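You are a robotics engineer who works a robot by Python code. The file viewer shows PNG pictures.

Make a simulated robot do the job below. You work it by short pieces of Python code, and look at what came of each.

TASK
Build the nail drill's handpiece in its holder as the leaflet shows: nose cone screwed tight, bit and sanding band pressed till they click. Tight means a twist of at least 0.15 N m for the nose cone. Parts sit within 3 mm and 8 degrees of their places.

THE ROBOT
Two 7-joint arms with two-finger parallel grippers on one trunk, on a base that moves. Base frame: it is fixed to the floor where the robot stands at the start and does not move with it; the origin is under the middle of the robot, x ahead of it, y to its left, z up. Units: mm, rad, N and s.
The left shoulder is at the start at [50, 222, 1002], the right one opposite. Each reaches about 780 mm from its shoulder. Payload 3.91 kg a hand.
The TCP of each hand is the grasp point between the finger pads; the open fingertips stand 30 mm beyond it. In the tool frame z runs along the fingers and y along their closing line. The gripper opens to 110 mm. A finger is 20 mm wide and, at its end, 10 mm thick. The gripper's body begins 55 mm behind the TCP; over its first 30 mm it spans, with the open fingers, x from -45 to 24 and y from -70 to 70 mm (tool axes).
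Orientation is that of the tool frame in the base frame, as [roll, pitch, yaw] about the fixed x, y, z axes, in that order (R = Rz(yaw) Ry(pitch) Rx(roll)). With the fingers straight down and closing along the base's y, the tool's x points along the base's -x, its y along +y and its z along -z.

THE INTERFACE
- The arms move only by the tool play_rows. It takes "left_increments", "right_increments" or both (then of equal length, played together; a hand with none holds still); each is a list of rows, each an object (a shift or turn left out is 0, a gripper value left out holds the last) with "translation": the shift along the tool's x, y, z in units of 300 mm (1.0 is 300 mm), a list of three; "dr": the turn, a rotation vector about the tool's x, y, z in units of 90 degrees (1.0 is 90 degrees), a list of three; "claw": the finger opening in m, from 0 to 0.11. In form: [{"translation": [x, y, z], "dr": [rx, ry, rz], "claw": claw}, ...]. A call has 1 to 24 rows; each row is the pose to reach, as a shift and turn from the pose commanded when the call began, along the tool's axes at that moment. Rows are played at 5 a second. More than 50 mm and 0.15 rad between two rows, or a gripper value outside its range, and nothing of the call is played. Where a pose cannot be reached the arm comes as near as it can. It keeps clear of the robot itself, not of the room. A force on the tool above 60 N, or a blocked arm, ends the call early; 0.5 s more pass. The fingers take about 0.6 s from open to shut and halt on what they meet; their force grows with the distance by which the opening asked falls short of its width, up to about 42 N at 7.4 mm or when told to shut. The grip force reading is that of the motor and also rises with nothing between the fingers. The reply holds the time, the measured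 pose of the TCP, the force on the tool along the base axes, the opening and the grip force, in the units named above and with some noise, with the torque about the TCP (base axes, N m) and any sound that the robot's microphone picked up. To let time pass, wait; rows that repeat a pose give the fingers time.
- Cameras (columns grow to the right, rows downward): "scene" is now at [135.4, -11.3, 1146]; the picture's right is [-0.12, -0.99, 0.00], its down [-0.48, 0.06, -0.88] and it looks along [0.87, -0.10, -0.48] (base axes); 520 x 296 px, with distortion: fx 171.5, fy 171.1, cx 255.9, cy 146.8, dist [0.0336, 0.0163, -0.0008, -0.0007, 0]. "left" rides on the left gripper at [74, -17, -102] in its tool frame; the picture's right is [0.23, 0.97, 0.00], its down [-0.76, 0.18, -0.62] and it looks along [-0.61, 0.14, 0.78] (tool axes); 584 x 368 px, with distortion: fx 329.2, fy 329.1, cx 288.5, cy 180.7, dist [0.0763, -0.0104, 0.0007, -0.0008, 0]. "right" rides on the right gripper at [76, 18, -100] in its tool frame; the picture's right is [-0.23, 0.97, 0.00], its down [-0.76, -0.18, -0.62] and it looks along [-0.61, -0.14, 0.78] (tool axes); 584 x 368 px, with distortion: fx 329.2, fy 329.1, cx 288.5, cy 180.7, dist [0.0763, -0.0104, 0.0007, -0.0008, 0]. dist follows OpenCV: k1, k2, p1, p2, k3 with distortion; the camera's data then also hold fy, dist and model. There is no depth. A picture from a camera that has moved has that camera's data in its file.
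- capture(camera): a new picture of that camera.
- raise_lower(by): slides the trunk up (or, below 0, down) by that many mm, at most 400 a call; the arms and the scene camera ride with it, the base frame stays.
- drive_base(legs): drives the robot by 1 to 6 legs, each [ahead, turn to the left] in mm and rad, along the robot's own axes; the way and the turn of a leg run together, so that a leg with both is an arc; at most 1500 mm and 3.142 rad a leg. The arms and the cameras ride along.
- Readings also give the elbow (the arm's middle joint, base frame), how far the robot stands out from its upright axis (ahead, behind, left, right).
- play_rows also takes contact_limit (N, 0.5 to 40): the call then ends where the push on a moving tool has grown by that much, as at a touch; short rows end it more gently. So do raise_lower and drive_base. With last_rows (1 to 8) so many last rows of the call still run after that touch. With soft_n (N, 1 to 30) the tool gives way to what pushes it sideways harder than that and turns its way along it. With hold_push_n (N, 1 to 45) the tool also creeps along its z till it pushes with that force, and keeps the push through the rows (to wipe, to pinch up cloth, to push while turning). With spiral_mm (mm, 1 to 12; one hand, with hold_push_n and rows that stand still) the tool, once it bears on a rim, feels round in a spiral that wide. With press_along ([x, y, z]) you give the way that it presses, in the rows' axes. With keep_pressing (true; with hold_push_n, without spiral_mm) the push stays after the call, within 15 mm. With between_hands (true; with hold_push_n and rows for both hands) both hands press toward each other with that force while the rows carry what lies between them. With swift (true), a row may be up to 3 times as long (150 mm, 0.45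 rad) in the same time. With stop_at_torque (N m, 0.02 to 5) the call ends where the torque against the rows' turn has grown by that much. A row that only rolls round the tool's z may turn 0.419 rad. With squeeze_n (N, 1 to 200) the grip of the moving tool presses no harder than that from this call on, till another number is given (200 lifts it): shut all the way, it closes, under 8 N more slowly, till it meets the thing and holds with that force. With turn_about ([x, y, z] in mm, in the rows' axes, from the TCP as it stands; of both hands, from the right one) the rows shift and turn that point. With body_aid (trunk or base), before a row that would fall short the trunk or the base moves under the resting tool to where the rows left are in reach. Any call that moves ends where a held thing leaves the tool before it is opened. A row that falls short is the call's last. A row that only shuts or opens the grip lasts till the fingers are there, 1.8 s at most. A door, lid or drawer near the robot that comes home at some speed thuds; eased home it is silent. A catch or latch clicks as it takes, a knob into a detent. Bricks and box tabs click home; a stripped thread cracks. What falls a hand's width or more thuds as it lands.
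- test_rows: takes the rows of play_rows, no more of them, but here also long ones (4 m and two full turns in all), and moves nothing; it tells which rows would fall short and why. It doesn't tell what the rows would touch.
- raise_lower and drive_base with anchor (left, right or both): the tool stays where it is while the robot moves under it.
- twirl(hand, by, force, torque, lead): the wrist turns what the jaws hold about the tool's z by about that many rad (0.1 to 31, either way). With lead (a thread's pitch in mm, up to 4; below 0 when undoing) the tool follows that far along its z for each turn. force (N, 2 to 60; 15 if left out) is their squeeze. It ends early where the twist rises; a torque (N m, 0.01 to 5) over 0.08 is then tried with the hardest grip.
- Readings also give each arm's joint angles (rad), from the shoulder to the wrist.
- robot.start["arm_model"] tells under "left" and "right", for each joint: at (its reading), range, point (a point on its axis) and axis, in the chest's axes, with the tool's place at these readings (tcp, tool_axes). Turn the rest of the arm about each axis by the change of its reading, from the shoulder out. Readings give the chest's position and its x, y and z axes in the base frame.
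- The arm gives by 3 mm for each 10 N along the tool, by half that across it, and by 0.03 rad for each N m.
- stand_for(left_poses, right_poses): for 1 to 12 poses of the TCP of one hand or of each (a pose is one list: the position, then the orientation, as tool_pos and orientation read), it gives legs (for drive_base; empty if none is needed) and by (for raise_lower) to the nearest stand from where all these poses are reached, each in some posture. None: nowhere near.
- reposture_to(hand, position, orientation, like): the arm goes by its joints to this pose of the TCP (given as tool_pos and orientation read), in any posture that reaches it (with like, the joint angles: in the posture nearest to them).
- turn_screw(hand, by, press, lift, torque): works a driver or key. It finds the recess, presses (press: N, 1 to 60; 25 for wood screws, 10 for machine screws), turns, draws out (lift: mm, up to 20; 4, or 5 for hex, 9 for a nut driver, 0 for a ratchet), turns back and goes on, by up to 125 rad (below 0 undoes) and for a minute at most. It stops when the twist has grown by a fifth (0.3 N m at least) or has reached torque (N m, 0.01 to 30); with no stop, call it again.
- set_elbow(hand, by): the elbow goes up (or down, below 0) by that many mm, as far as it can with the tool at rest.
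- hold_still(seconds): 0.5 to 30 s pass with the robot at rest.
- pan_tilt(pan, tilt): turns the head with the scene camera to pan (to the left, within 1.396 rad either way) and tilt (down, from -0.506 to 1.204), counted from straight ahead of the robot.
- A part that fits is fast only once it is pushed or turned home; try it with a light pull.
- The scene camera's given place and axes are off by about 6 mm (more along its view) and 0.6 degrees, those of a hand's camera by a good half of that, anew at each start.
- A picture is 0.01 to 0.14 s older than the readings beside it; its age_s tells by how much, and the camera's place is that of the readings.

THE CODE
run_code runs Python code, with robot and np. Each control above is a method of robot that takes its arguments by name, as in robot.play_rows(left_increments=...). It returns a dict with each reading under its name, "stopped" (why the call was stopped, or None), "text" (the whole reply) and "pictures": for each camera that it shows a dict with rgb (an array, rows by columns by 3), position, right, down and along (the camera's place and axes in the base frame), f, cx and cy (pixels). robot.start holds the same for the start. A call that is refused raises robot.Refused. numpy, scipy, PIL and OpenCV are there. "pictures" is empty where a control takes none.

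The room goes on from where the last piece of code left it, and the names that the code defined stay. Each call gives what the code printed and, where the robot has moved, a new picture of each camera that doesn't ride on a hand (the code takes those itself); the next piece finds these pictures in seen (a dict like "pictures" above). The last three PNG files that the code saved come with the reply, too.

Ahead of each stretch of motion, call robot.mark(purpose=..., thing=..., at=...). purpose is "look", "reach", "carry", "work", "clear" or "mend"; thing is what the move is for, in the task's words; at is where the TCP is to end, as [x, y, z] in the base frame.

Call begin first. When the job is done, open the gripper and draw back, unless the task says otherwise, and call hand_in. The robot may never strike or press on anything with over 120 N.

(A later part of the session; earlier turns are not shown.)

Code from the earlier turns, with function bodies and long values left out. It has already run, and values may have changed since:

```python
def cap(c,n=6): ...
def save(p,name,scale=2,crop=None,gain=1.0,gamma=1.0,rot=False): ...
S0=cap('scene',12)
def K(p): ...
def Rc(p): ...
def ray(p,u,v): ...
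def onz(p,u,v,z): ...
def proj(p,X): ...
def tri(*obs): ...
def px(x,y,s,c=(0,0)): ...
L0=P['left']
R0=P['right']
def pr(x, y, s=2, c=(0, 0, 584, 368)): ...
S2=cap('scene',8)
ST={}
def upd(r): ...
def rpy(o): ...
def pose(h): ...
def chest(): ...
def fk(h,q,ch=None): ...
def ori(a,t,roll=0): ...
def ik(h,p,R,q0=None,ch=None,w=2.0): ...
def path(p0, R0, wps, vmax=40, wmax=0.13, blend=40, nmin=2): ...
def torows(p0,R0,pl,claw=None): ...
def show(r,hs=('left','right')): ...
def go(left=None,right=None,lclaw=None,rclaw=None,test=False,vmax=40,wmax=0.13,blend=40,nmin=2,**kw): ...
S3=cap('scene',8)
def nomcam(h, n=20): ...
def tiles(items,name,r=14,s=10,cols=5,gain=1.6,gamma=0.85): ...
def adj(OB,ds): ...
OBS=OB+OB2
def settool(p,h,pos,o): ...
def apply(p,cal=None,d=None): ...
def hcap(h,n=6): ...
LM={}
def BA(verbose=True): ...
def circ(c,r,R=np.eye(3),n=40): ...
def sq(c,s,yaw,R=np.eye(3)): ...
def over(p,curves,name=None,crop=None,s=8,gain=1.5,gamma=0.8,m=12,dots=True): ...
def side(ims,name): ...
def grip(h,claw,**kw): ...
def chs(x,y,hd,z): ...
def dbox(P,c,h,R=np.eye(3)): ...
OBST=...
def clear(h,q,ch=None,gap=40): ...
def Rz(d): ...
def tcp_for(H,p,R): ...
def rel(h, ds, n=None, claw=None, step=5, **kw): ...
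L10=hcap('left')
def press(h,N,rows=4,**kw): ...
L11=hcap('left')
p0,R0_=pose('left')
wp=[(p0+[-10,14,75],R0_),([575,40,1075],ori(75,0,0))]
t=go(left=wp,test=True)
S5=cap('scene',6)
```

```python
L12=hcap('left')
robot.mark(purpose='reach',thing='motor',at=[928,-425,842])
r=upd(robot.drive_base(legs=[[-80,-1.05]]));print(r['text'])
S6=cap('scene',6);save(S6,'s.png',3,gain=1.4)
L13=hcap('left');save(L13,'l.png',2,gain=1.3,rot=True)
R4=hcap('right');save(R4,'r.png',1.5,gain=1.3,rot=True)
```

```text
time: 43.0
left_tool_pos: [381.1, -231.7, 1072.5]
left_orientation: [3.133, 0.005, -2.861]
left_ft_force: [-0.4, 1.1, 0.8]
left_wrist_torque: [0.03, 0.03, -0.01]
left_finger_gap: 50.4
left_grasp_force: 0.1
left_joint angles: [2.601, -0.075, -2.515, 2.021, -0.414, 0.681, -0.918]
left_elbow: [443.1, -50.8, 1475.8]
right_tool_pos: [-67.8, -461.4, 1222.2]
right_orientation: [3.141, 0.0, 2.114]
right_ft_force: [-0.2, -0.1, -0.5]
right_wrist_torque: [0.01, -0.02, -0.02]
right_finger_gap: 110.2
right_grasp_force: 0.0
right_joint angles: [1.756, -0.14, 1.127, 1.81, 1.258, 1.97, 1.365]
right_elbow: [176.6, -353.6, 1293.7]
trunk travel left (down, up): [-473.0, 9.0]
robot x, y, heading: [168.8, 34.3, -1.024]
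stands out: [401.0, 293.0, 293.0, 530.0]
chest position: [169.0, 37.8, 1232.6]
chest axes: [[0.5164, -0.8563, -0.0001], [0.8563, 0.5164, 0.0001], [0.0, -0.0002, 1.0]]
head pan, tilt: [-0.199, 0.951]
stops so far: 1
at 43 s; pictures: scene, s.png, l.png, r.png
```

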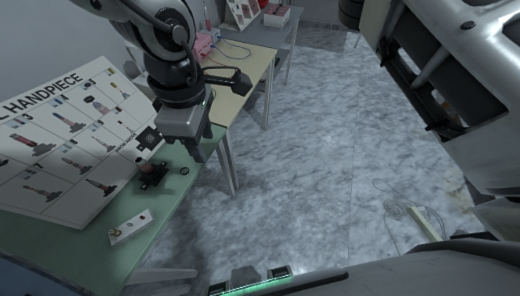

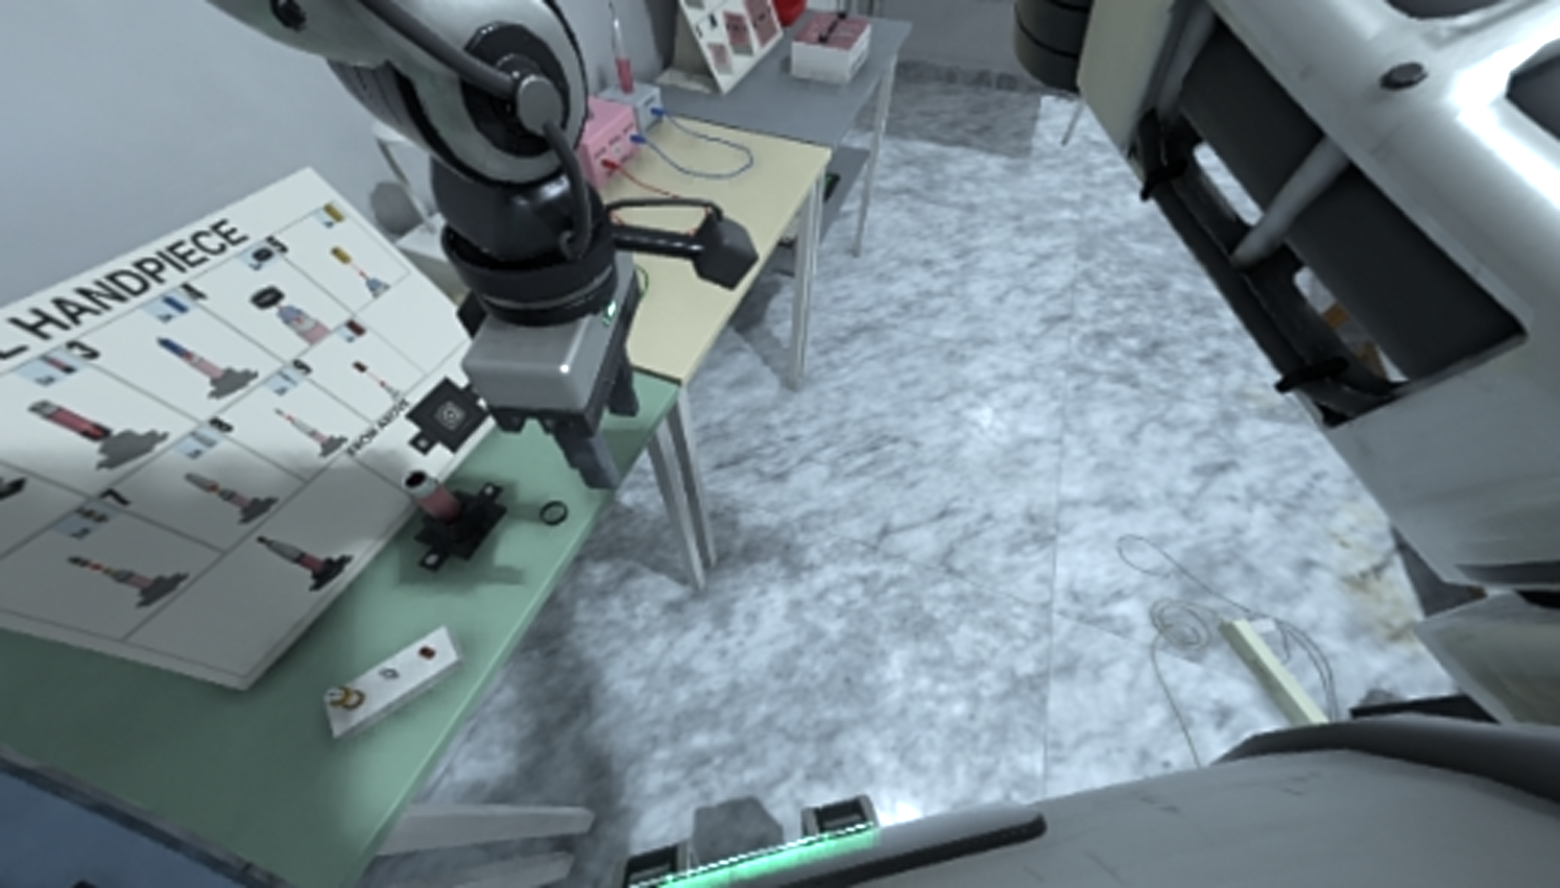

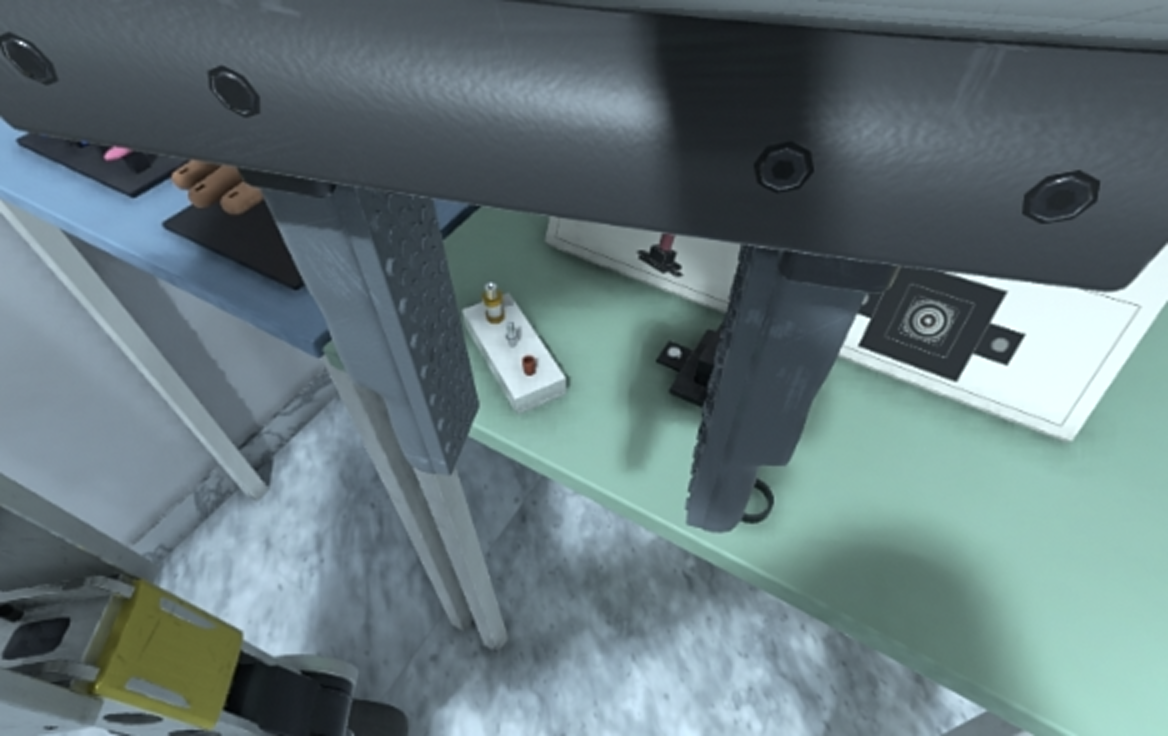

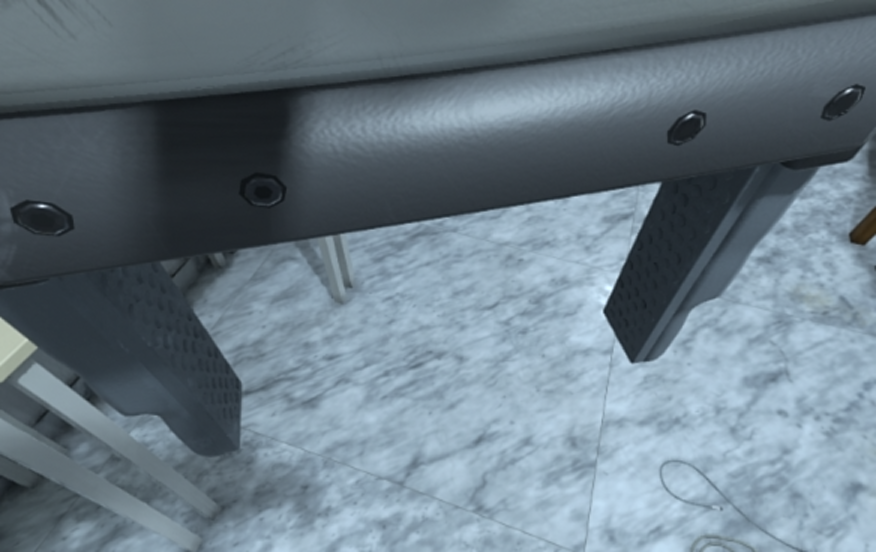

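```python
r=upd(robot.drive_base(legs=[[293,0],[0,-0.36]]));print(r['text'])
S7=cap('scene',6);save(S7,'s.png',3,gain=1.4)
L14=hcap('left');save(L14,'l.png',2,gain=1.3,rot=True)
```

```text
time: 46.4
left_tool_pos: [428.5, -542.5, 1073.6]
left_orientation: [3.134, 0.005, 3.073]
left_ft_force: [0.0, -0.4, 0.7]
left_wrist_torque: [-0.01, -0.04, 0.01]
left_finger_gap: 50.4
left_grasp_force: 0.0
left_joint angles: [2.599, -0.075, -2.513, 2.021, -0.414, 0.682, -0.916]
left_elbow: [549.0, -390.3, 1476.4]
right_tool_pos: [-70.3, -603.1, 1221.6]
right_orientation: [-3.139, 0.0, 1.762]
right_ft_force: [-0.7, 0.4, -0.3]
right_wrist_torque: [-0.04, 0.0, 0.0]
right_finger_gap: 110.2
right_grasp_force: 0.1
right_joint angles: [1.756, -0.14, 1.126, 1.81, 1.258, 1.97, 1.365]
right_elbow: [192.2, -587.7, 1297.2]
trunk travel left (down, up): [-473.0, 9.0]
robot x, y, heading: [319.8, -217.4, -1.377]
stands out: [401.0, 293.0, 293.0, 530.0]
chest position: [323.0, -215.7, 1231.6]
chest axes: [[0.1908, -0.9816, 0.0001], [0.9816, 0.1908, 0.0002], [-0.0002, 0.0, 1.0]]
head pan, tilt: [-0.199, 0.951]
stops so far: 1
at 46 s; pictures: scene, s.png, l.png
```

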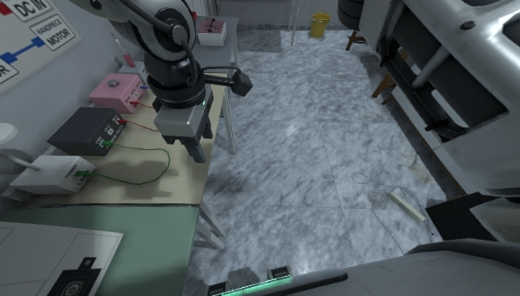

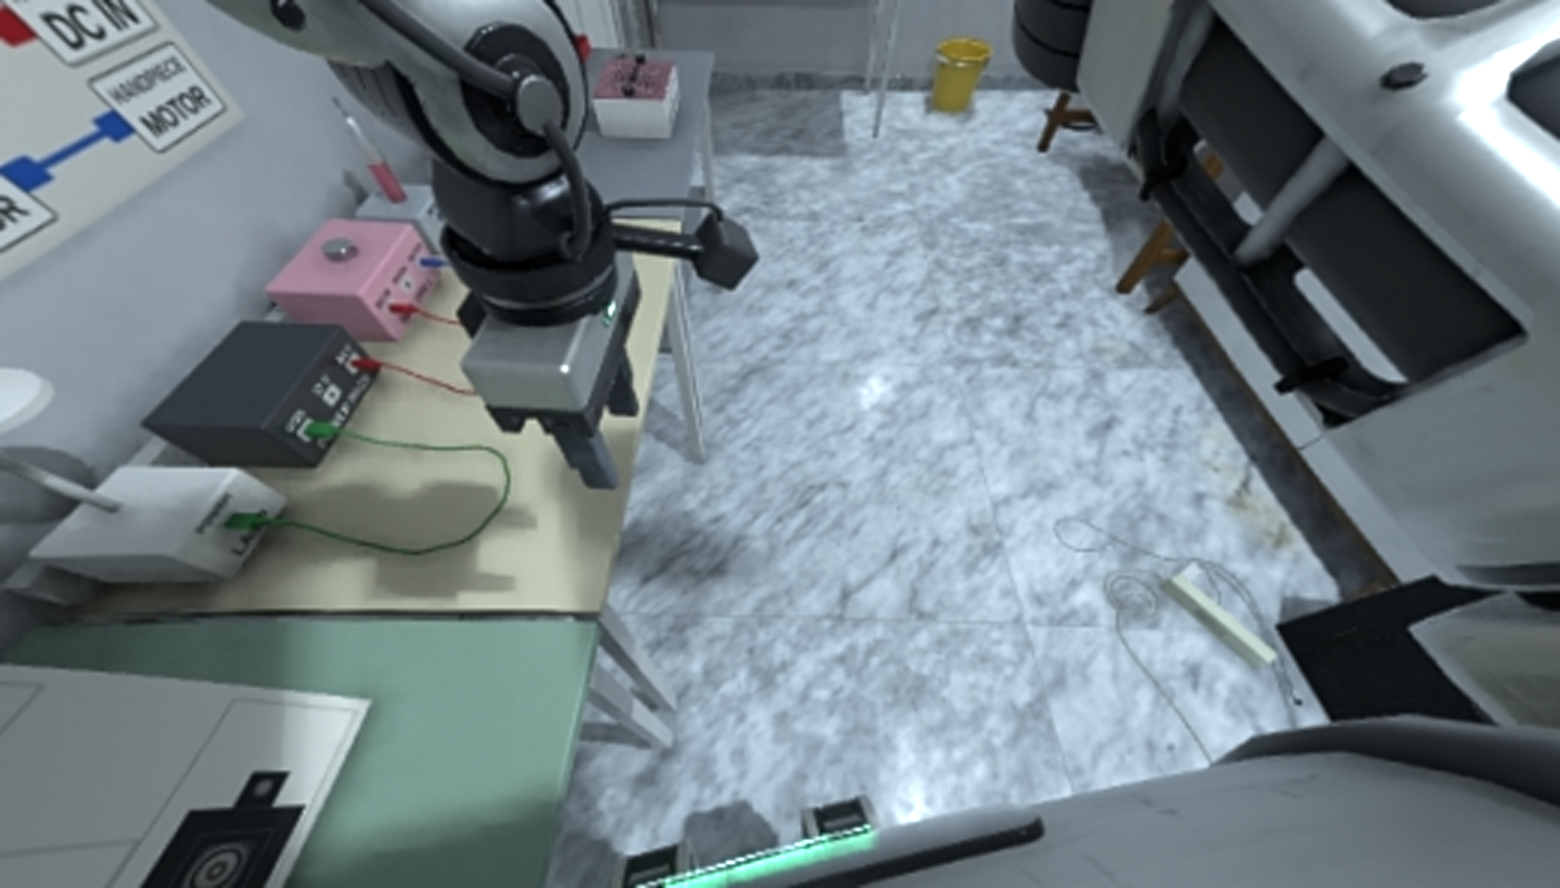

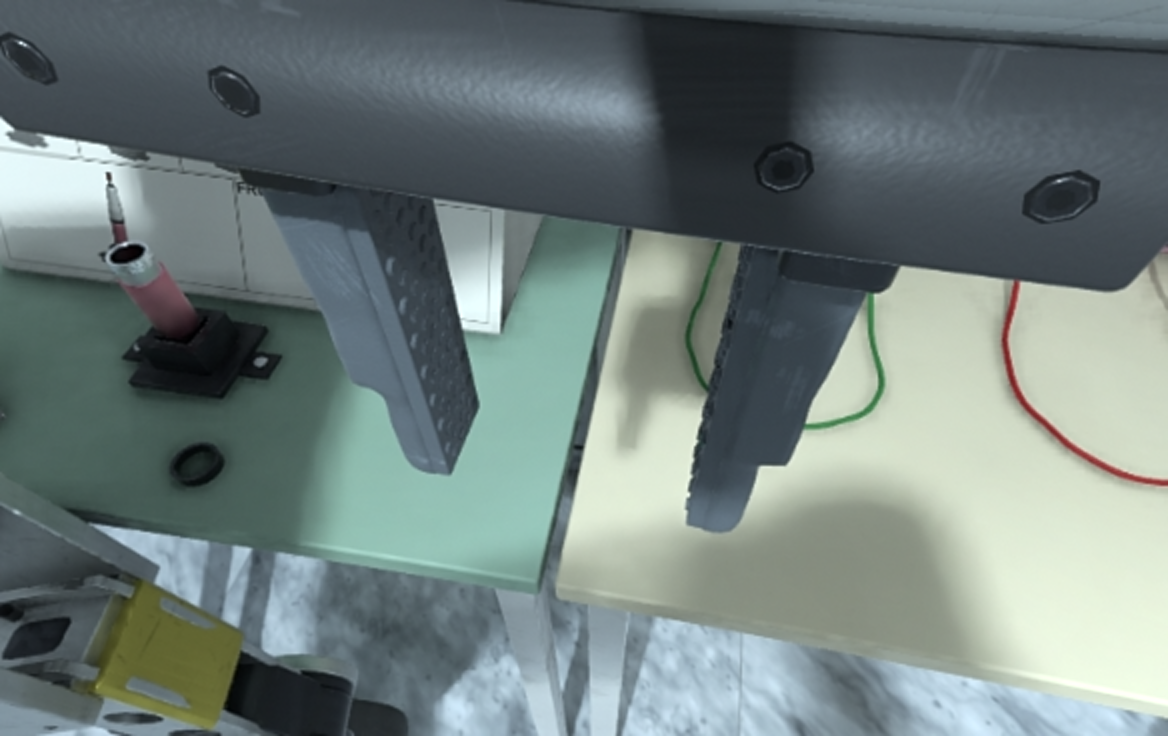

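```python
r=upd(robot.pan_tilt(pan=0.8,tilt=0.7))
S8=cap('scene',6);save(S8,'s.png',3,gain=1.4)
OBST['wall']=(np.array([1165,0,1000]),np.array([100,2000,1000.]))
OBST['lamp']=(np.array([925,-600,995]),np.array([50,48,15.]))
def check(h,wp,every=2,gap=40):
    q=None;mn={}
    for p,R in path(*pose(h),wp,vmax=25)[::-1][::every][::-1]:
        q,e=ik(h,p,R,q);c=clear(h,q,gap=gap)
        for k in c: mn[k]=min(mn.get(k,999),c[k])
        print(p.round(),q.round(2),round(e,1),fk(h,q)[2][3].round(),c)
    return mn
wp=[([640,-530,1095],ori(15,0)),([950,-425,1095],ori(65,0)),([950,-425,950],ori(65,0))]
print(check('left',wp));go(left=wp,test=True)
print(onz(S7,*px(50,385,3),1000),onz(S7,*px(0,370,3),1000))
```

```text
[ 453. -541. 1076.] [ 2.62 -0.02 -2.57  2.06 -0.43  0.68 -0.93] 0.0 [ 566. -386. 1481.] {'leaf': 300, 'lamp': 396, 'box': 462, 'wall': 449}
[ 502. -538. 1081.] [ 2.57  0.23 -2.57  2.11 -0.71  0.77 -0.75] 0.0 [ 639. -381. 1469.] {'leaf': 300, 'lamp': 349, 'box': 418, 'wall': 375}
[ 550. -535. 1086.] [ 2.54  0.47 -2.57  2.14 -0.91  0.9  -0.65] 0.0 [ 705. -362. 1446.] {'leaf': 266, 'lamp': 301, 'box': 377, 'wall': 310}
[ 599. -532. 1091.] [ 2.54  0.69 -2.57  2.13 -1.05  1.05 -0.63] 0.0 [ 757. -333. 1416.] {'leaf': 229, 'lamp': 257, 'box': 338, 'wall': 257}
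[ 647. -526. 1094.] [ 2.55  0.9  -2.57  2.12 -1.15  1.2  -0.63] 0.0 [ 797. -299. 1382.] {'leaf': 192, 'lamp': 215, 'box': 303, 'wall': 218}
[ 693. -512. 1095.] [ 2.58  1.11 -2.57  2.1  -1.25  1.35 -0.61] 0.0 [ 825. -261. 1343.] {'leaf': 153, 'lamp': 168, 'box': 271, 'wall': 190}
[ 740. -496. 1095.] [ 2.62  1.3  -2.57  2.06 -1.34  1.5  -0.6 ] 0.0 [ 841. -226. 1301.] {'leaf': 114, 'lamp': 125, 'box': 245, 'wall': 174}
[ 786. -481. 1095.] [ 2.69  1.47 -2.57  1.99 -1.44  1.64 -0.62] 0.0 [ 847. -199. 1262.] {'leaf': 76, 'lamp': 95, 'box': 230, 'wall': 168}
[ 832. -465. 1095.] [ 2.72  1.6  -2.52  1.89 -1.53  1.77 -0.65] 0.0 [ 846. -182. 1229.] {'leaf': 38, 'lamp': 81, 'box': 224, 'wall': 150}
[ 879. -449. 1095.] [ 2.73  1.67 -2.47  1.77 -1.61  1.84 -0.69] 0.0 [ 844. -173. 1209.] {'leaf': 21, 'lamp': 92, 'box': 227, 'wall': 103}
[ 923. -434. 1093.] [ 2.73  1.7  -2.43  1.63 -1.68  1.87 -0.73] 0.0 [ 843. -169. 1201.] {'leaf': 42, 'lamp': 106, 'box': 232, 'wall': 58}
[ 947. -426. 1070.] [ 2.71  1.73 -2.46  1.55 -1.73  1.81 -0.76] 0.0 [ 841. -166. 1193.] {'leaf': 59, 'lamp': 106, 'box': 215, 'wall': 35}
[ 950. -425. 1023.] [ 2.68  1.77 -2.54  1.54 -1.75  1.69 -0.77] 0.0 [ 838. -161. 1182.] {'leaf': 44, 'lamp': 99, 'box': 176, 'wall': 32}
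[ 950. -425.  974.] [ 2.47  1.71 -2.57  1.52 -1.68  1.47 -0.76] 0.0 [ 840. -160. 1196.] {'leaf': 27, 'lamp': 51, 'box': 139, 'wall': 32}
[ 950. -425.  950.] [ 2.34  1.66 -2.57  1.49 -1.62  1.34 -0.76] 0.0 [ 843. -166. 1208.] {'leaf': 25, 'lamp': 28, 'box': 123, 'wall': 32}
{'leaf': 21, 'lamp': 28, 'box': 123, 'wall': 32}
20 every row is in reach
[ 893.149 -629.803 1000.   ] [ 934.725 -644.873 1000.   ]
at 48 s; pictures: scene, s.png
```

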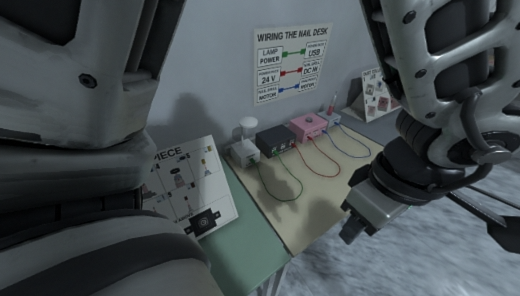

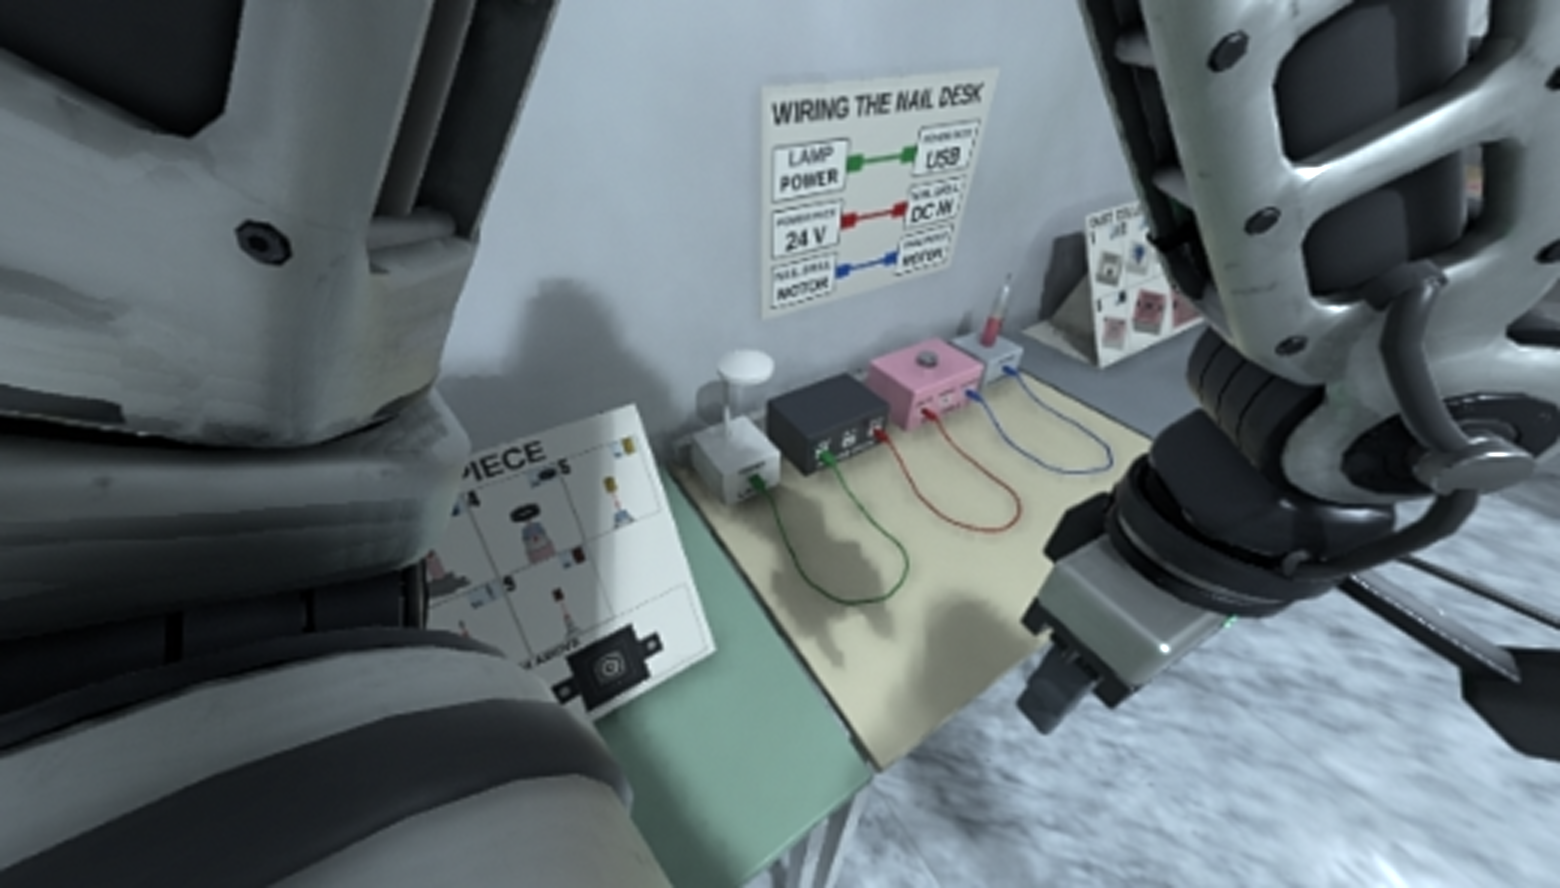

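```python
print('lamp',tri((S8,*px(745,366,3)),(S0,*px(1090,262,3))),'TR',tri((S8,*px(636,403,3)),(S0,*px(1014,247,3)),(S6,*px(308,168,3))))
wp=[([640,-530,1095],ori(15,0)),([950,-425,1105],ori(65,0)),([950,-425,1030],ori(65,0))]
go(left=wp,blend=30)
print(clear('left',ST['left_joint angles']))
S9=cap('scene',6);save(S9,'s.png',2,gain=1.4)
L15=hcap('left');save(L15,'l.png',2.5,gain=1.3)
check('left',[([950,-425,930],ori(65,0)),([928,-425,842],ori(65,0))])
```

```text
lamp (array([ 899.328, -591.329, 1003.385]), [0.27, 0.27]) TR (array([ 849.143, -431.394, 1040.641]), [2.85, 5.29, 5.6])
t 52.2 stopped: None
left [949.3, -426.1, 1028.7] [3.141, -0.002, -2.008] F [0.0, 0.0, -0.5] T [0.01, 0.0, 0.02] gap 50.4 0.0 q [2.136, 1.684, -2.114, 1.546, -1.63, 1.59, -0.75] el [842.3, -158.7, 1213.0]
  >> left joints allow a turn about the tool's z of: [2.094, -3.665]
  >> stops so far: 1
{'leaf': 48, 'lamp': 103, 'box': 179, 'wall': 33}
[ 949. -426. 1005.] [ 2.11  1.68 -2.16  1.54 -1.62  1.51 -0.75] 0.0 [ 842. -158. 1214.] {'leaf': 31, 'lamp': 81, 'box': 161, 'wall': 32}
[ 949. -425.  958.] [ 2.03  1.64 -2.27  1.5  -1.59  1.33 -0.75] 0.0 [ 843. -166. 1217.] {'leaf': 24, 'lamp': 35, 'box': 127, 'wall': 33}
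[ 944. -425.  911.] [ 1.93  1.58 -2.37  1.47 -1.53  1.13 -0.74] 0.0 [ 846. -182. 1222.] {'leaf': 26, 'lamp': 12, 'box': 106, 'wall': 38}
[ 934. -425.  865.] [ 1.79  1.48 -2.45  1.43 -1.44  0.93 -0.72] 0.0 [ 849. -208. 1226.] {'leaf': 29, 'lamp': 12, 'box': 101, 'wall': 48}
[ 928. -425.  842.] [ 1.71  1.42 -2.47  1.41 -1.39  0.83 -0.72] 0.0 [ 849. -224. 1224.] {'leaf': 17, 'lamp': 12, 'box': 78, 'wall': 54}
at 52 s; pictures: scene, s.png, l.png
```

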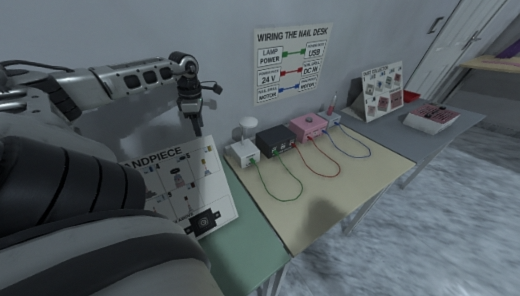

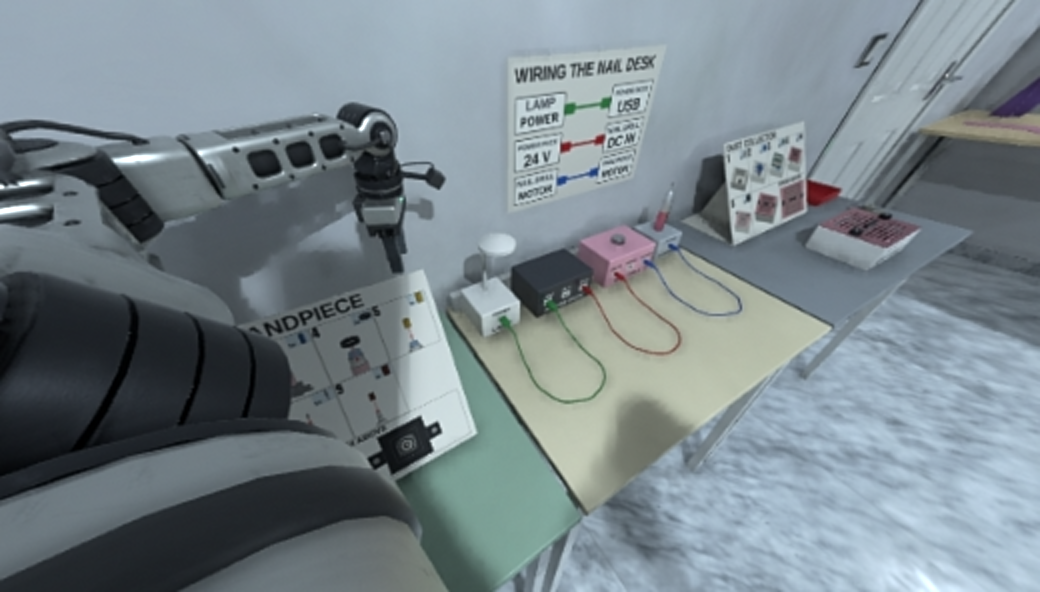

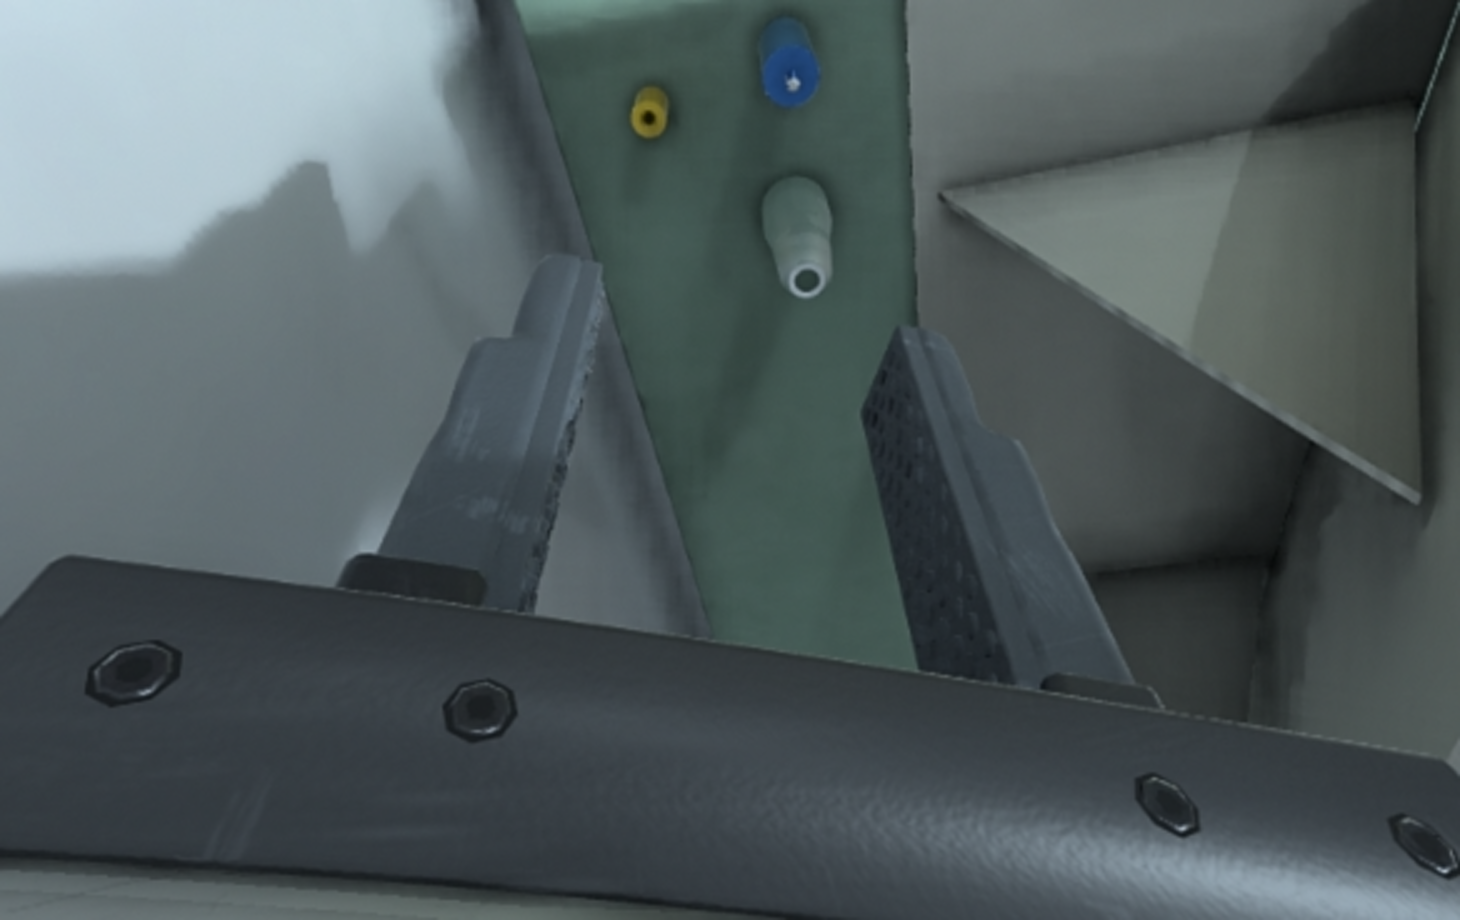

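```python
c=(395,45)
OBS+=[('L5','coup',px(228,265,12,c)),('L15','coup',px(648,117,2.5)),('L5','cone',px(602,172,12,c)),('L15','cone',px(806,279,2.5)),('L5','shaft',px(768,184,12,c)),('L15','shaft',px(793,84,2.5)),
 ('L6','top',px(799,312,2.5)),('L11','top2',px(798,327,4,(120,40))),('L14','top2',pr(127,256)),('L14','sR',pr(260,363))]
BA(False)
for k in('coup','cone','shaft','top2'): print(k,LM[k])
m=LM['shaft']
wp=[([946,-422,940],ori(48,0)),([m[0]+3,m[1],880],ori(48,0))]
mn=check('left',wp)
if min(mn.values())>10:
    go(left=wp,lclaw=40,vmax=25,blend=20)
    print(clear('left',ST['left_joint angles']))
    L16=hcap('left');over(L16,[circ(m,2),circ(m-[0,0,9],9.5),circ([m[0],m[1],780],9.5)],'l.png',crop=(100,0,484,280),s=4)
    S9=cap('scene',6);save(S9,'s.png',5,(90,40,300,190),gain=1.4)
```

```text
{'left': array([ 0.259, -2.594,  3.908,  0.192, -2.794,  2.99 ]), 'right': array([-7.619, -2.491, -1.262,  6.029,  1.578, -0.024])} sd [0.726 0.402 1.124 1.495 1.759 1.371 0.727 0.485 1.206 2.556 2.321 1.93 ] finger [-0.242  0.979 -0.624] cost 17.08818223053218
[]
coup [ 983.841 -411.226  798.84 ]
cone [ 934.94  -356.992  846.708]
shaft [ 928.884 -420.992  834.319]
top2 [ 634.128 -213.22   882.61 ]
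[ 949. -426. 1022.] [ 2.13  1.68 -2.13  1.54 -1.63  1.57 -0.77] 0.0 [ 841. -158. 1214.] {'leaf': 43, 'lamp': 97, 'box': 173, 'wall': 33}
[ 948. -424.  986.] [ 2.08  1.68 -2.2   1.54 -1.62  1.44 -0.89] 0.0 [ 842. -158. 1214.] {'leaf': 24, 'lamp': 62, 'box': 145, 'wall': 34}
[ 944. -422.  943.] [ 2.01  1.64 -2.3   1.52 -1.59  1.28 -0.99] 0.0 [ 843. -165. 1216.] {'leaf': 26, 'lamp': 26, 'box': 116, 'wall': 38}
[ 937. -421.  901.] [ 1.93  1.58 -2.4   1.5  -1.54  1.1  -1.02] 0.0 [ 846. -180. 1221.] {'leaf': 14, 'lamp': 22, 'box': 100, 'wall': 46}
[ 932. -421.  880.] [ 1.87  1.54 -2.44  1.48 -1.5   1.   -1.  ] 0.0 [ 847. -192. 1224.] {'leaf': 18, 'lamp': 22, 'box': 98, 'wall': 50}
t 54.4 stopped: None
left [932.8, -419.5, 880.4] [-3.141, 0.005, -2.303] F [-1.0, -0.3, 0.8] T [-0.03, 0.03, 0.01] gap 38.9 0.0 q [1.812, 1.552, -2.37, 1.494, -1.524, 1.014, -0.995] el [845.8, -185.9, 1221.3]
  >> left joints allow a turn about the tool's z of: [1.92, -4.014]
  >> stops so far: 1
{'leaf': 17, 'lamp': 24, 'box': 100, 'wall': 51}
crop (100, 0, 484, 280) s 4
at 54 s; pictures: scene, l.png, s.png
```

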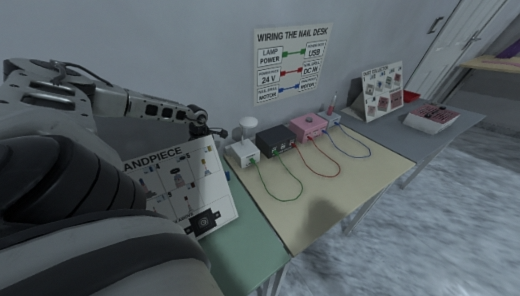

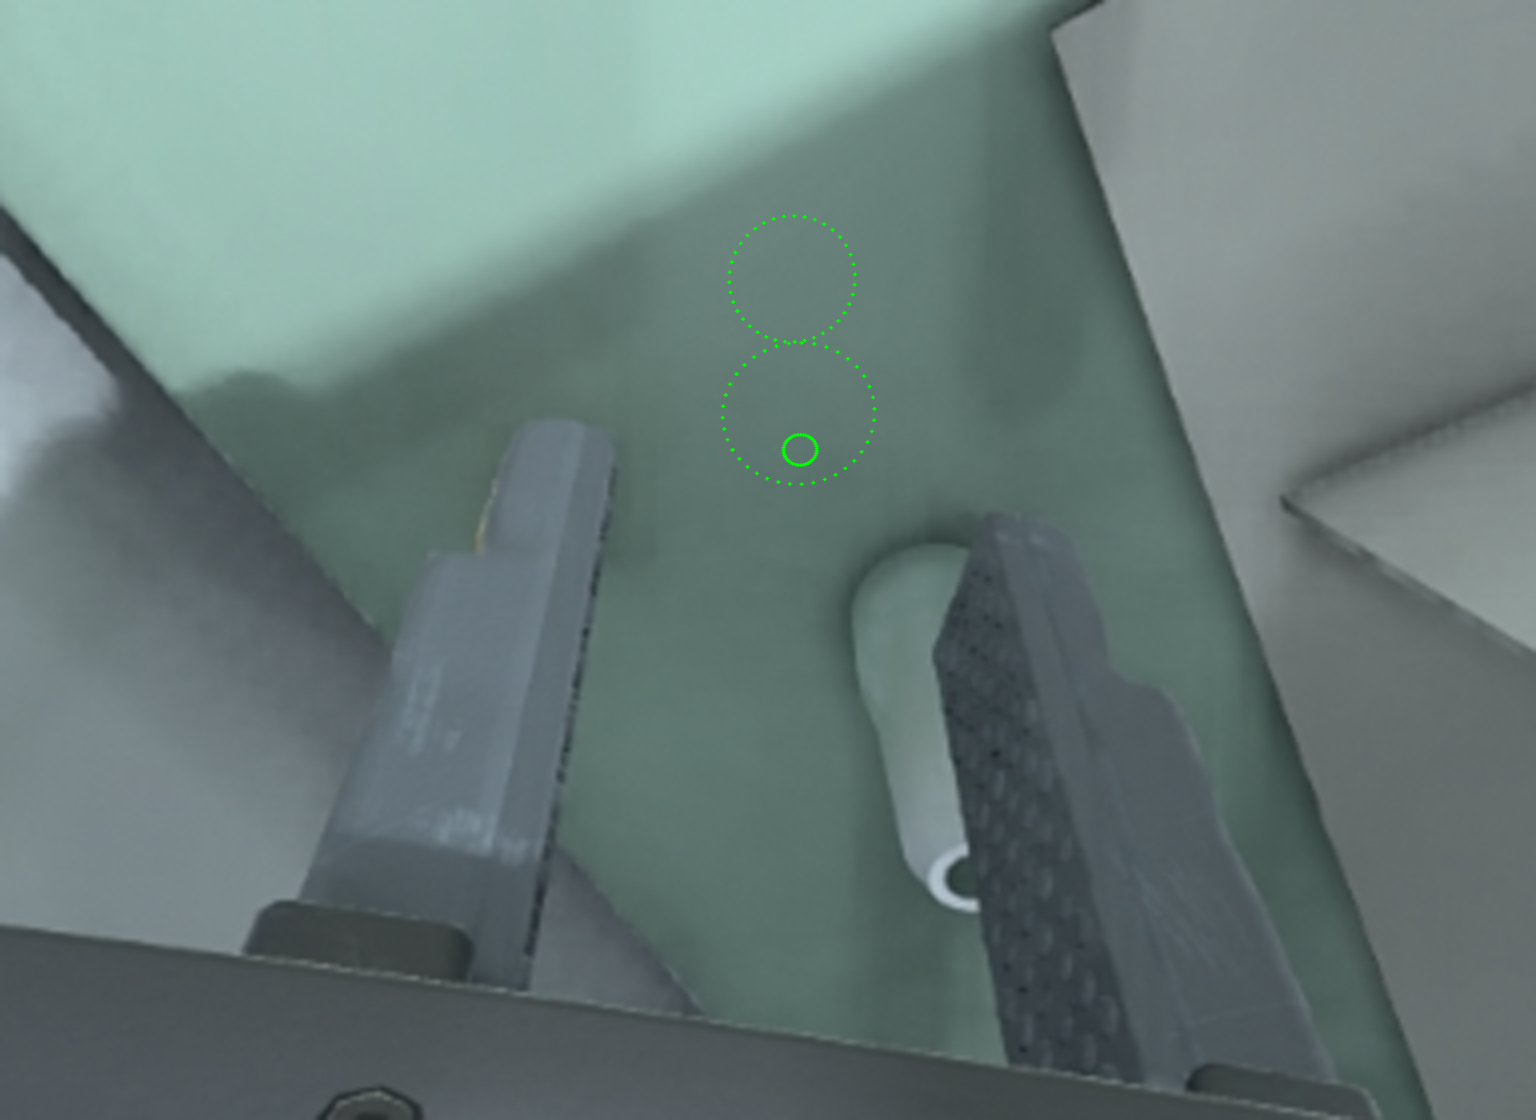

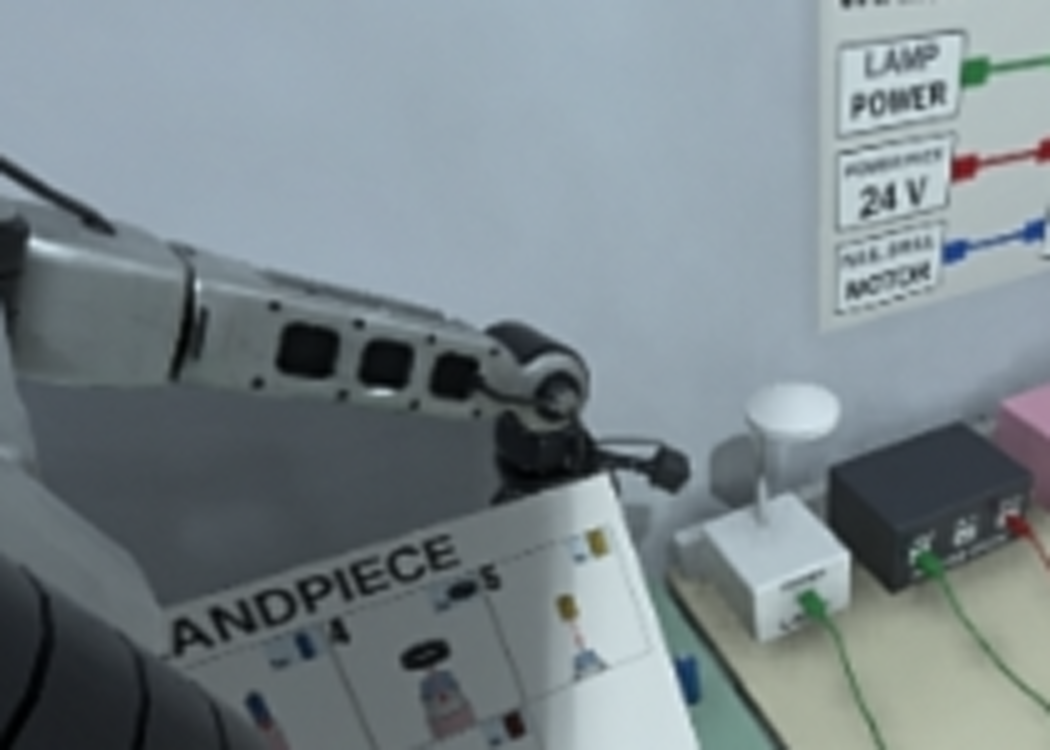

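```python
save(L16,'l.png',2.5,gain=1.3)
S9=cap('scene',12);save(S9,'s.png',20,(205,155,255,200),gain=1.5)
print(onz(S9,*px(690,697,5,(90,40)),780));print(ST['text'])
```

```text
[ 865.352 -461.64   780.   ]
time: 54.4
left_tool_pos: [932.8, -419.5, 880.4]
left_orientation: [-3.141, 0.005, -2.303]
left_ft_force: [-1.0, -0.3, 0.8]
left_wrist_torque: [-0.03, 0.03, 0.01]
left_finger_gap: 38.9
left_grasp_force: 0.0
left_joint angles: [1.812, 1.552, -2.37, 1.494, -1.524, 1.014, -0.995]
left_elbow: [845.8, -185.9, 1221.3]
right_tool_pos: [-70.3, -602.9, 1221.6]
right_orientation: [-3.139, 0.0, 1.762]
right_ft_force: [0.5, -0.9, -0.5]
right_wrist_torque: [0.02, 0.02, -0.02]
right_finger_gap: 110.2
right_grasp_force: 0.2
right_joint angles: [1.756, -0.138, 1.126, 1.808, 1.258, 1.97, 1.365]
right_elbow: [192.2, -587.7, 1297.2]
left joints allow a turn about the tool's z of: [1.92, -4.014]
trunk travel left (down, up): [-473.0, 9.0]
robot x, y, heading: [319.8, -217.4, -1.377]
stands out: [400.0, 293.0, 611.0, 530.0]
chest position: [323.2, -215.8, 1231.6]
chest axes: [[0.1904, -0.9817, 0.0], [0.9817, 0.1904, 0.0], [0.0, 0.0, 1.0]]
head pan, tilt: [0.798, 0.702]
stops so far: 1
at 54 s; pictures: l.png, s.png
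```

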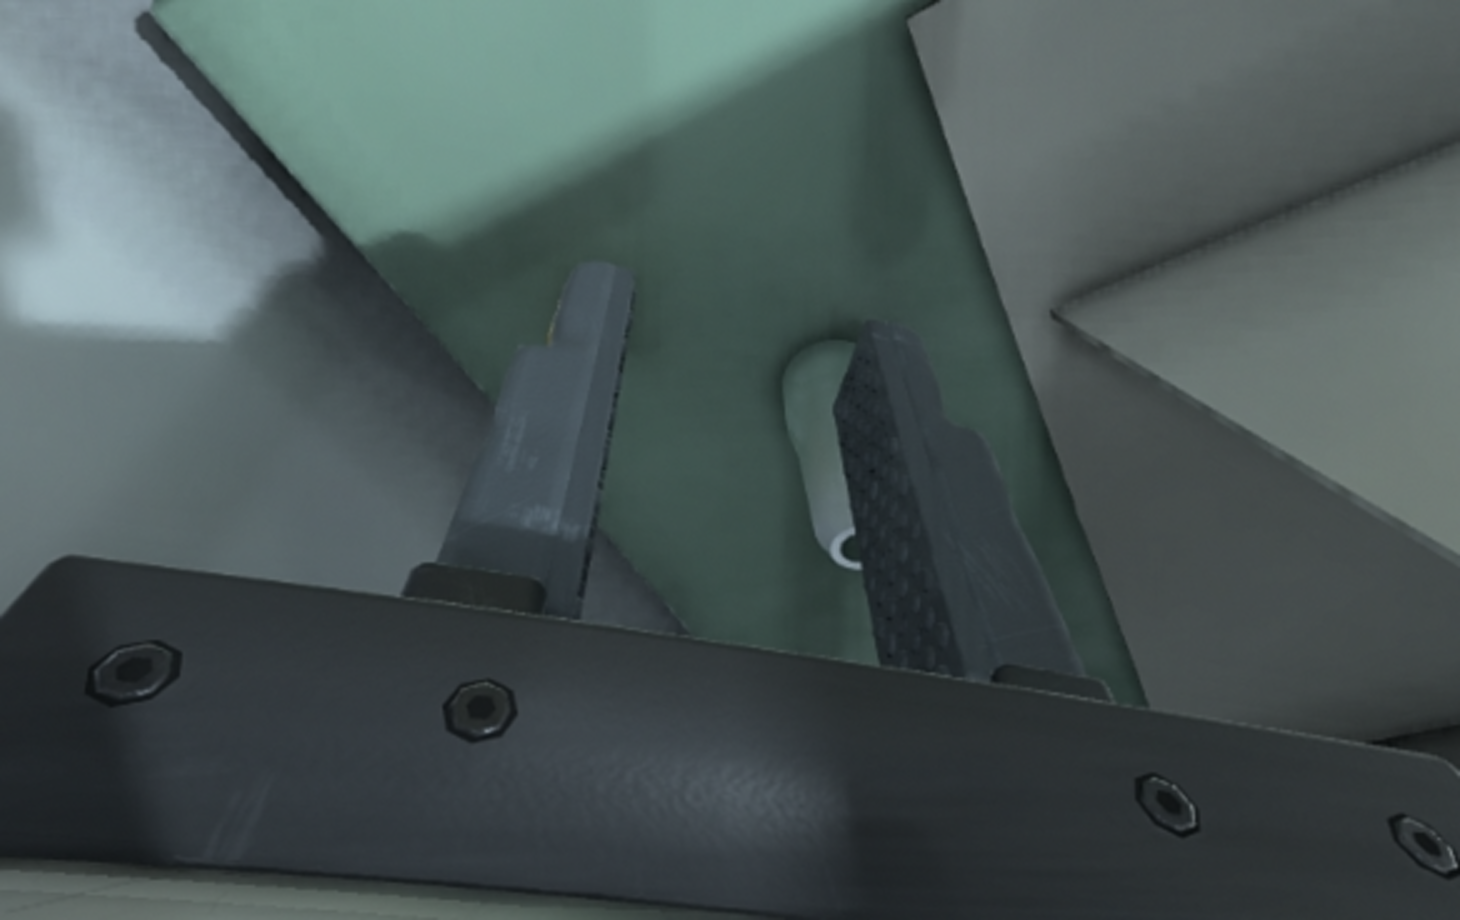

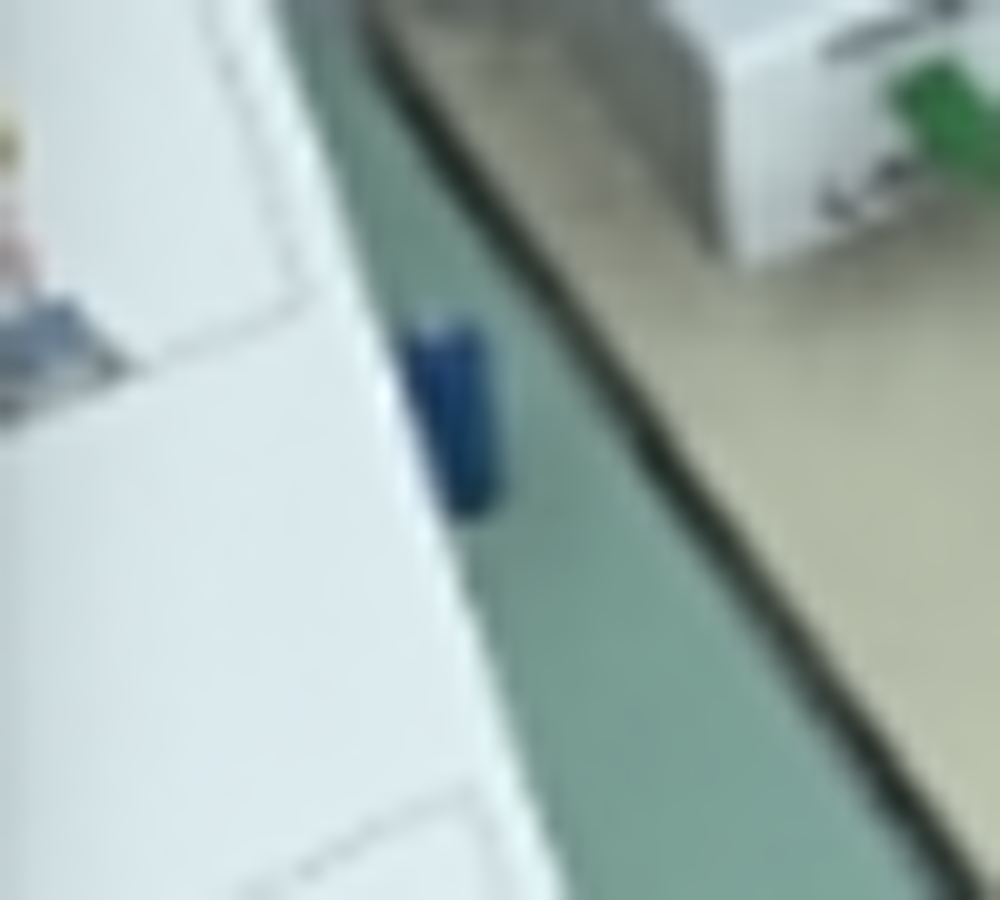

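```python
def clear(h,q,ch=None,gap=40):
    t,R,pts=fk(h,q,ch);u=np.linspace(0,1,14)[:,None]
    arm=np.vstack([pts[1]+(pts[3]-pts[1])*u,pts[3]+(pts[5]-pts[3])*u,pts[5]+(t-R[:,2]*110-pts[5])*u[::3]])
    g=lambda xs,ys,zs:np.array(np.meshgrid(xs,ys,zs)).reshape(3,-1).T
    s=1 if h=='left' else -1
    hand=np.vstack([g([-45,-10,24],[-70,-35,0,35,70],[-55,-75,-95]),g([55,80,105],[-45*s,-15*s,15*s],[-90,-115,-140]),g([-10,10],[-gap/2-15,gap/2+15],[30,0,-30])])@R.T+t
    return {k:int(min((dbox(arm,*v)-50).min(),dbox(hand,*v).min())) for k,v in OBST.items()}
OBST['lamp']=(np.array([910,-595,1000]),np.array([50,42,15.]))
Rm=ori(208,26,180);tip=np.array([868,-462,817.])
wp=[(tip-Rm[:,2]*30+[4,2,36],Rm)]
mn=check('left',wp+[(tip-Rm[:,2]*30,Rm)],every=1)
if min(mn.values())>10:
    robot.mark(purpose='reach',thing='motor',at=(tip-Rm[:,2]*30).tolist())
    go(left=wp,vmax=25,wmax=.1)
    print(clear('left',ST['left_joint angles']))
    L17=hcap('left');save(L17,'l.png',2.5,gain=1.3)
```

```text
[ 929. -422.  880.] [ 1.81  1.55 -2.37  1.48 -1.48  1.   -1.05] 0.0 [ 847. -189. 1223.] {'leaf': 31, 'lamp': 25, 'box': 96, 'wall': 51}
[ 922. -427.  880.] [ 1.8   1.55 -2.37  1.47 -1.39  0.98 -1.16] 0.0 [ 847. -188. 1222.] {'leaf': 32, 'lamp': 26, 'box': 89, 'wall': 54}
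[ 911. -435.  880.] [ 1.79  1.54 -2.37  1.44 -1.24  0.95 -1.34] 0.0 [ 847. -190. 1222.] {'leaf': 29, 'lamp': 27, 'box': 78, 'wall': 60}
[ 900. -442.  880.] [ 1.76  1.52 -2.38  1.41 -1.08  0.94 -1.52] 0.0 [ 848. -196. 1223.] {'leaf': 24, 'lamp': 29, 'box': 69, 'wall': 65}
[ 891. -448.  874.] [ 1.71  1.49 -2.38  1.37 -0.92  0.92 -1.69] 0.0 [ 849. -206. 1223.] {'leaf': 22, 'lamp': 31, 'box': 61, 'wall': 62}
[ 883. -454.  866.] [ 1.63  1.44 -2.37  1.32 -0.76  0.91 -1.85] 0.0 [ 849. -219. 1220.] {'leaf': 23, 'lamp': 33, 'box': 54, 'wall': 59}
[ 881. -455.  852.] [ 1.56  1.4  -2.36  1.28 -0.68  0.88 -1.92] 0.0 [ 849. -230. 1217.] {'leaf': 25, 'lamp': 33, 'box': 53, 'wall': 60}
[ 880. -456.  844.] [ 1.53  1.38 -2.36  1.26 -0.64  0.86 -1.94] 0.0 [ 848. -236. 1214.] {'leaf': 26, 'lamp': 35, 'box': 52, 'wall': 61}
t 56.3 stopped: None
left [883.2, -453.6, 878.7] [-3.136, -0.455, -2.658] F [-0.1, 0.6, -0.4] T [-0.02, 0.01, 0.03] gap 38.9 0.1 q [1.555, 1.497, -2.201, 1.351, -0.85, 0.969, -1.805] el [848.6, -202.3, 1214.3]
  >> left joints allow a turn about the tool's z of: [1.222, -4.712]
  >> stops so far: 1
{'leaf': 19, 'lamp': 34, 'box': 55, 'wall': 58}
at 56 s; pictures: scene, l.png
```

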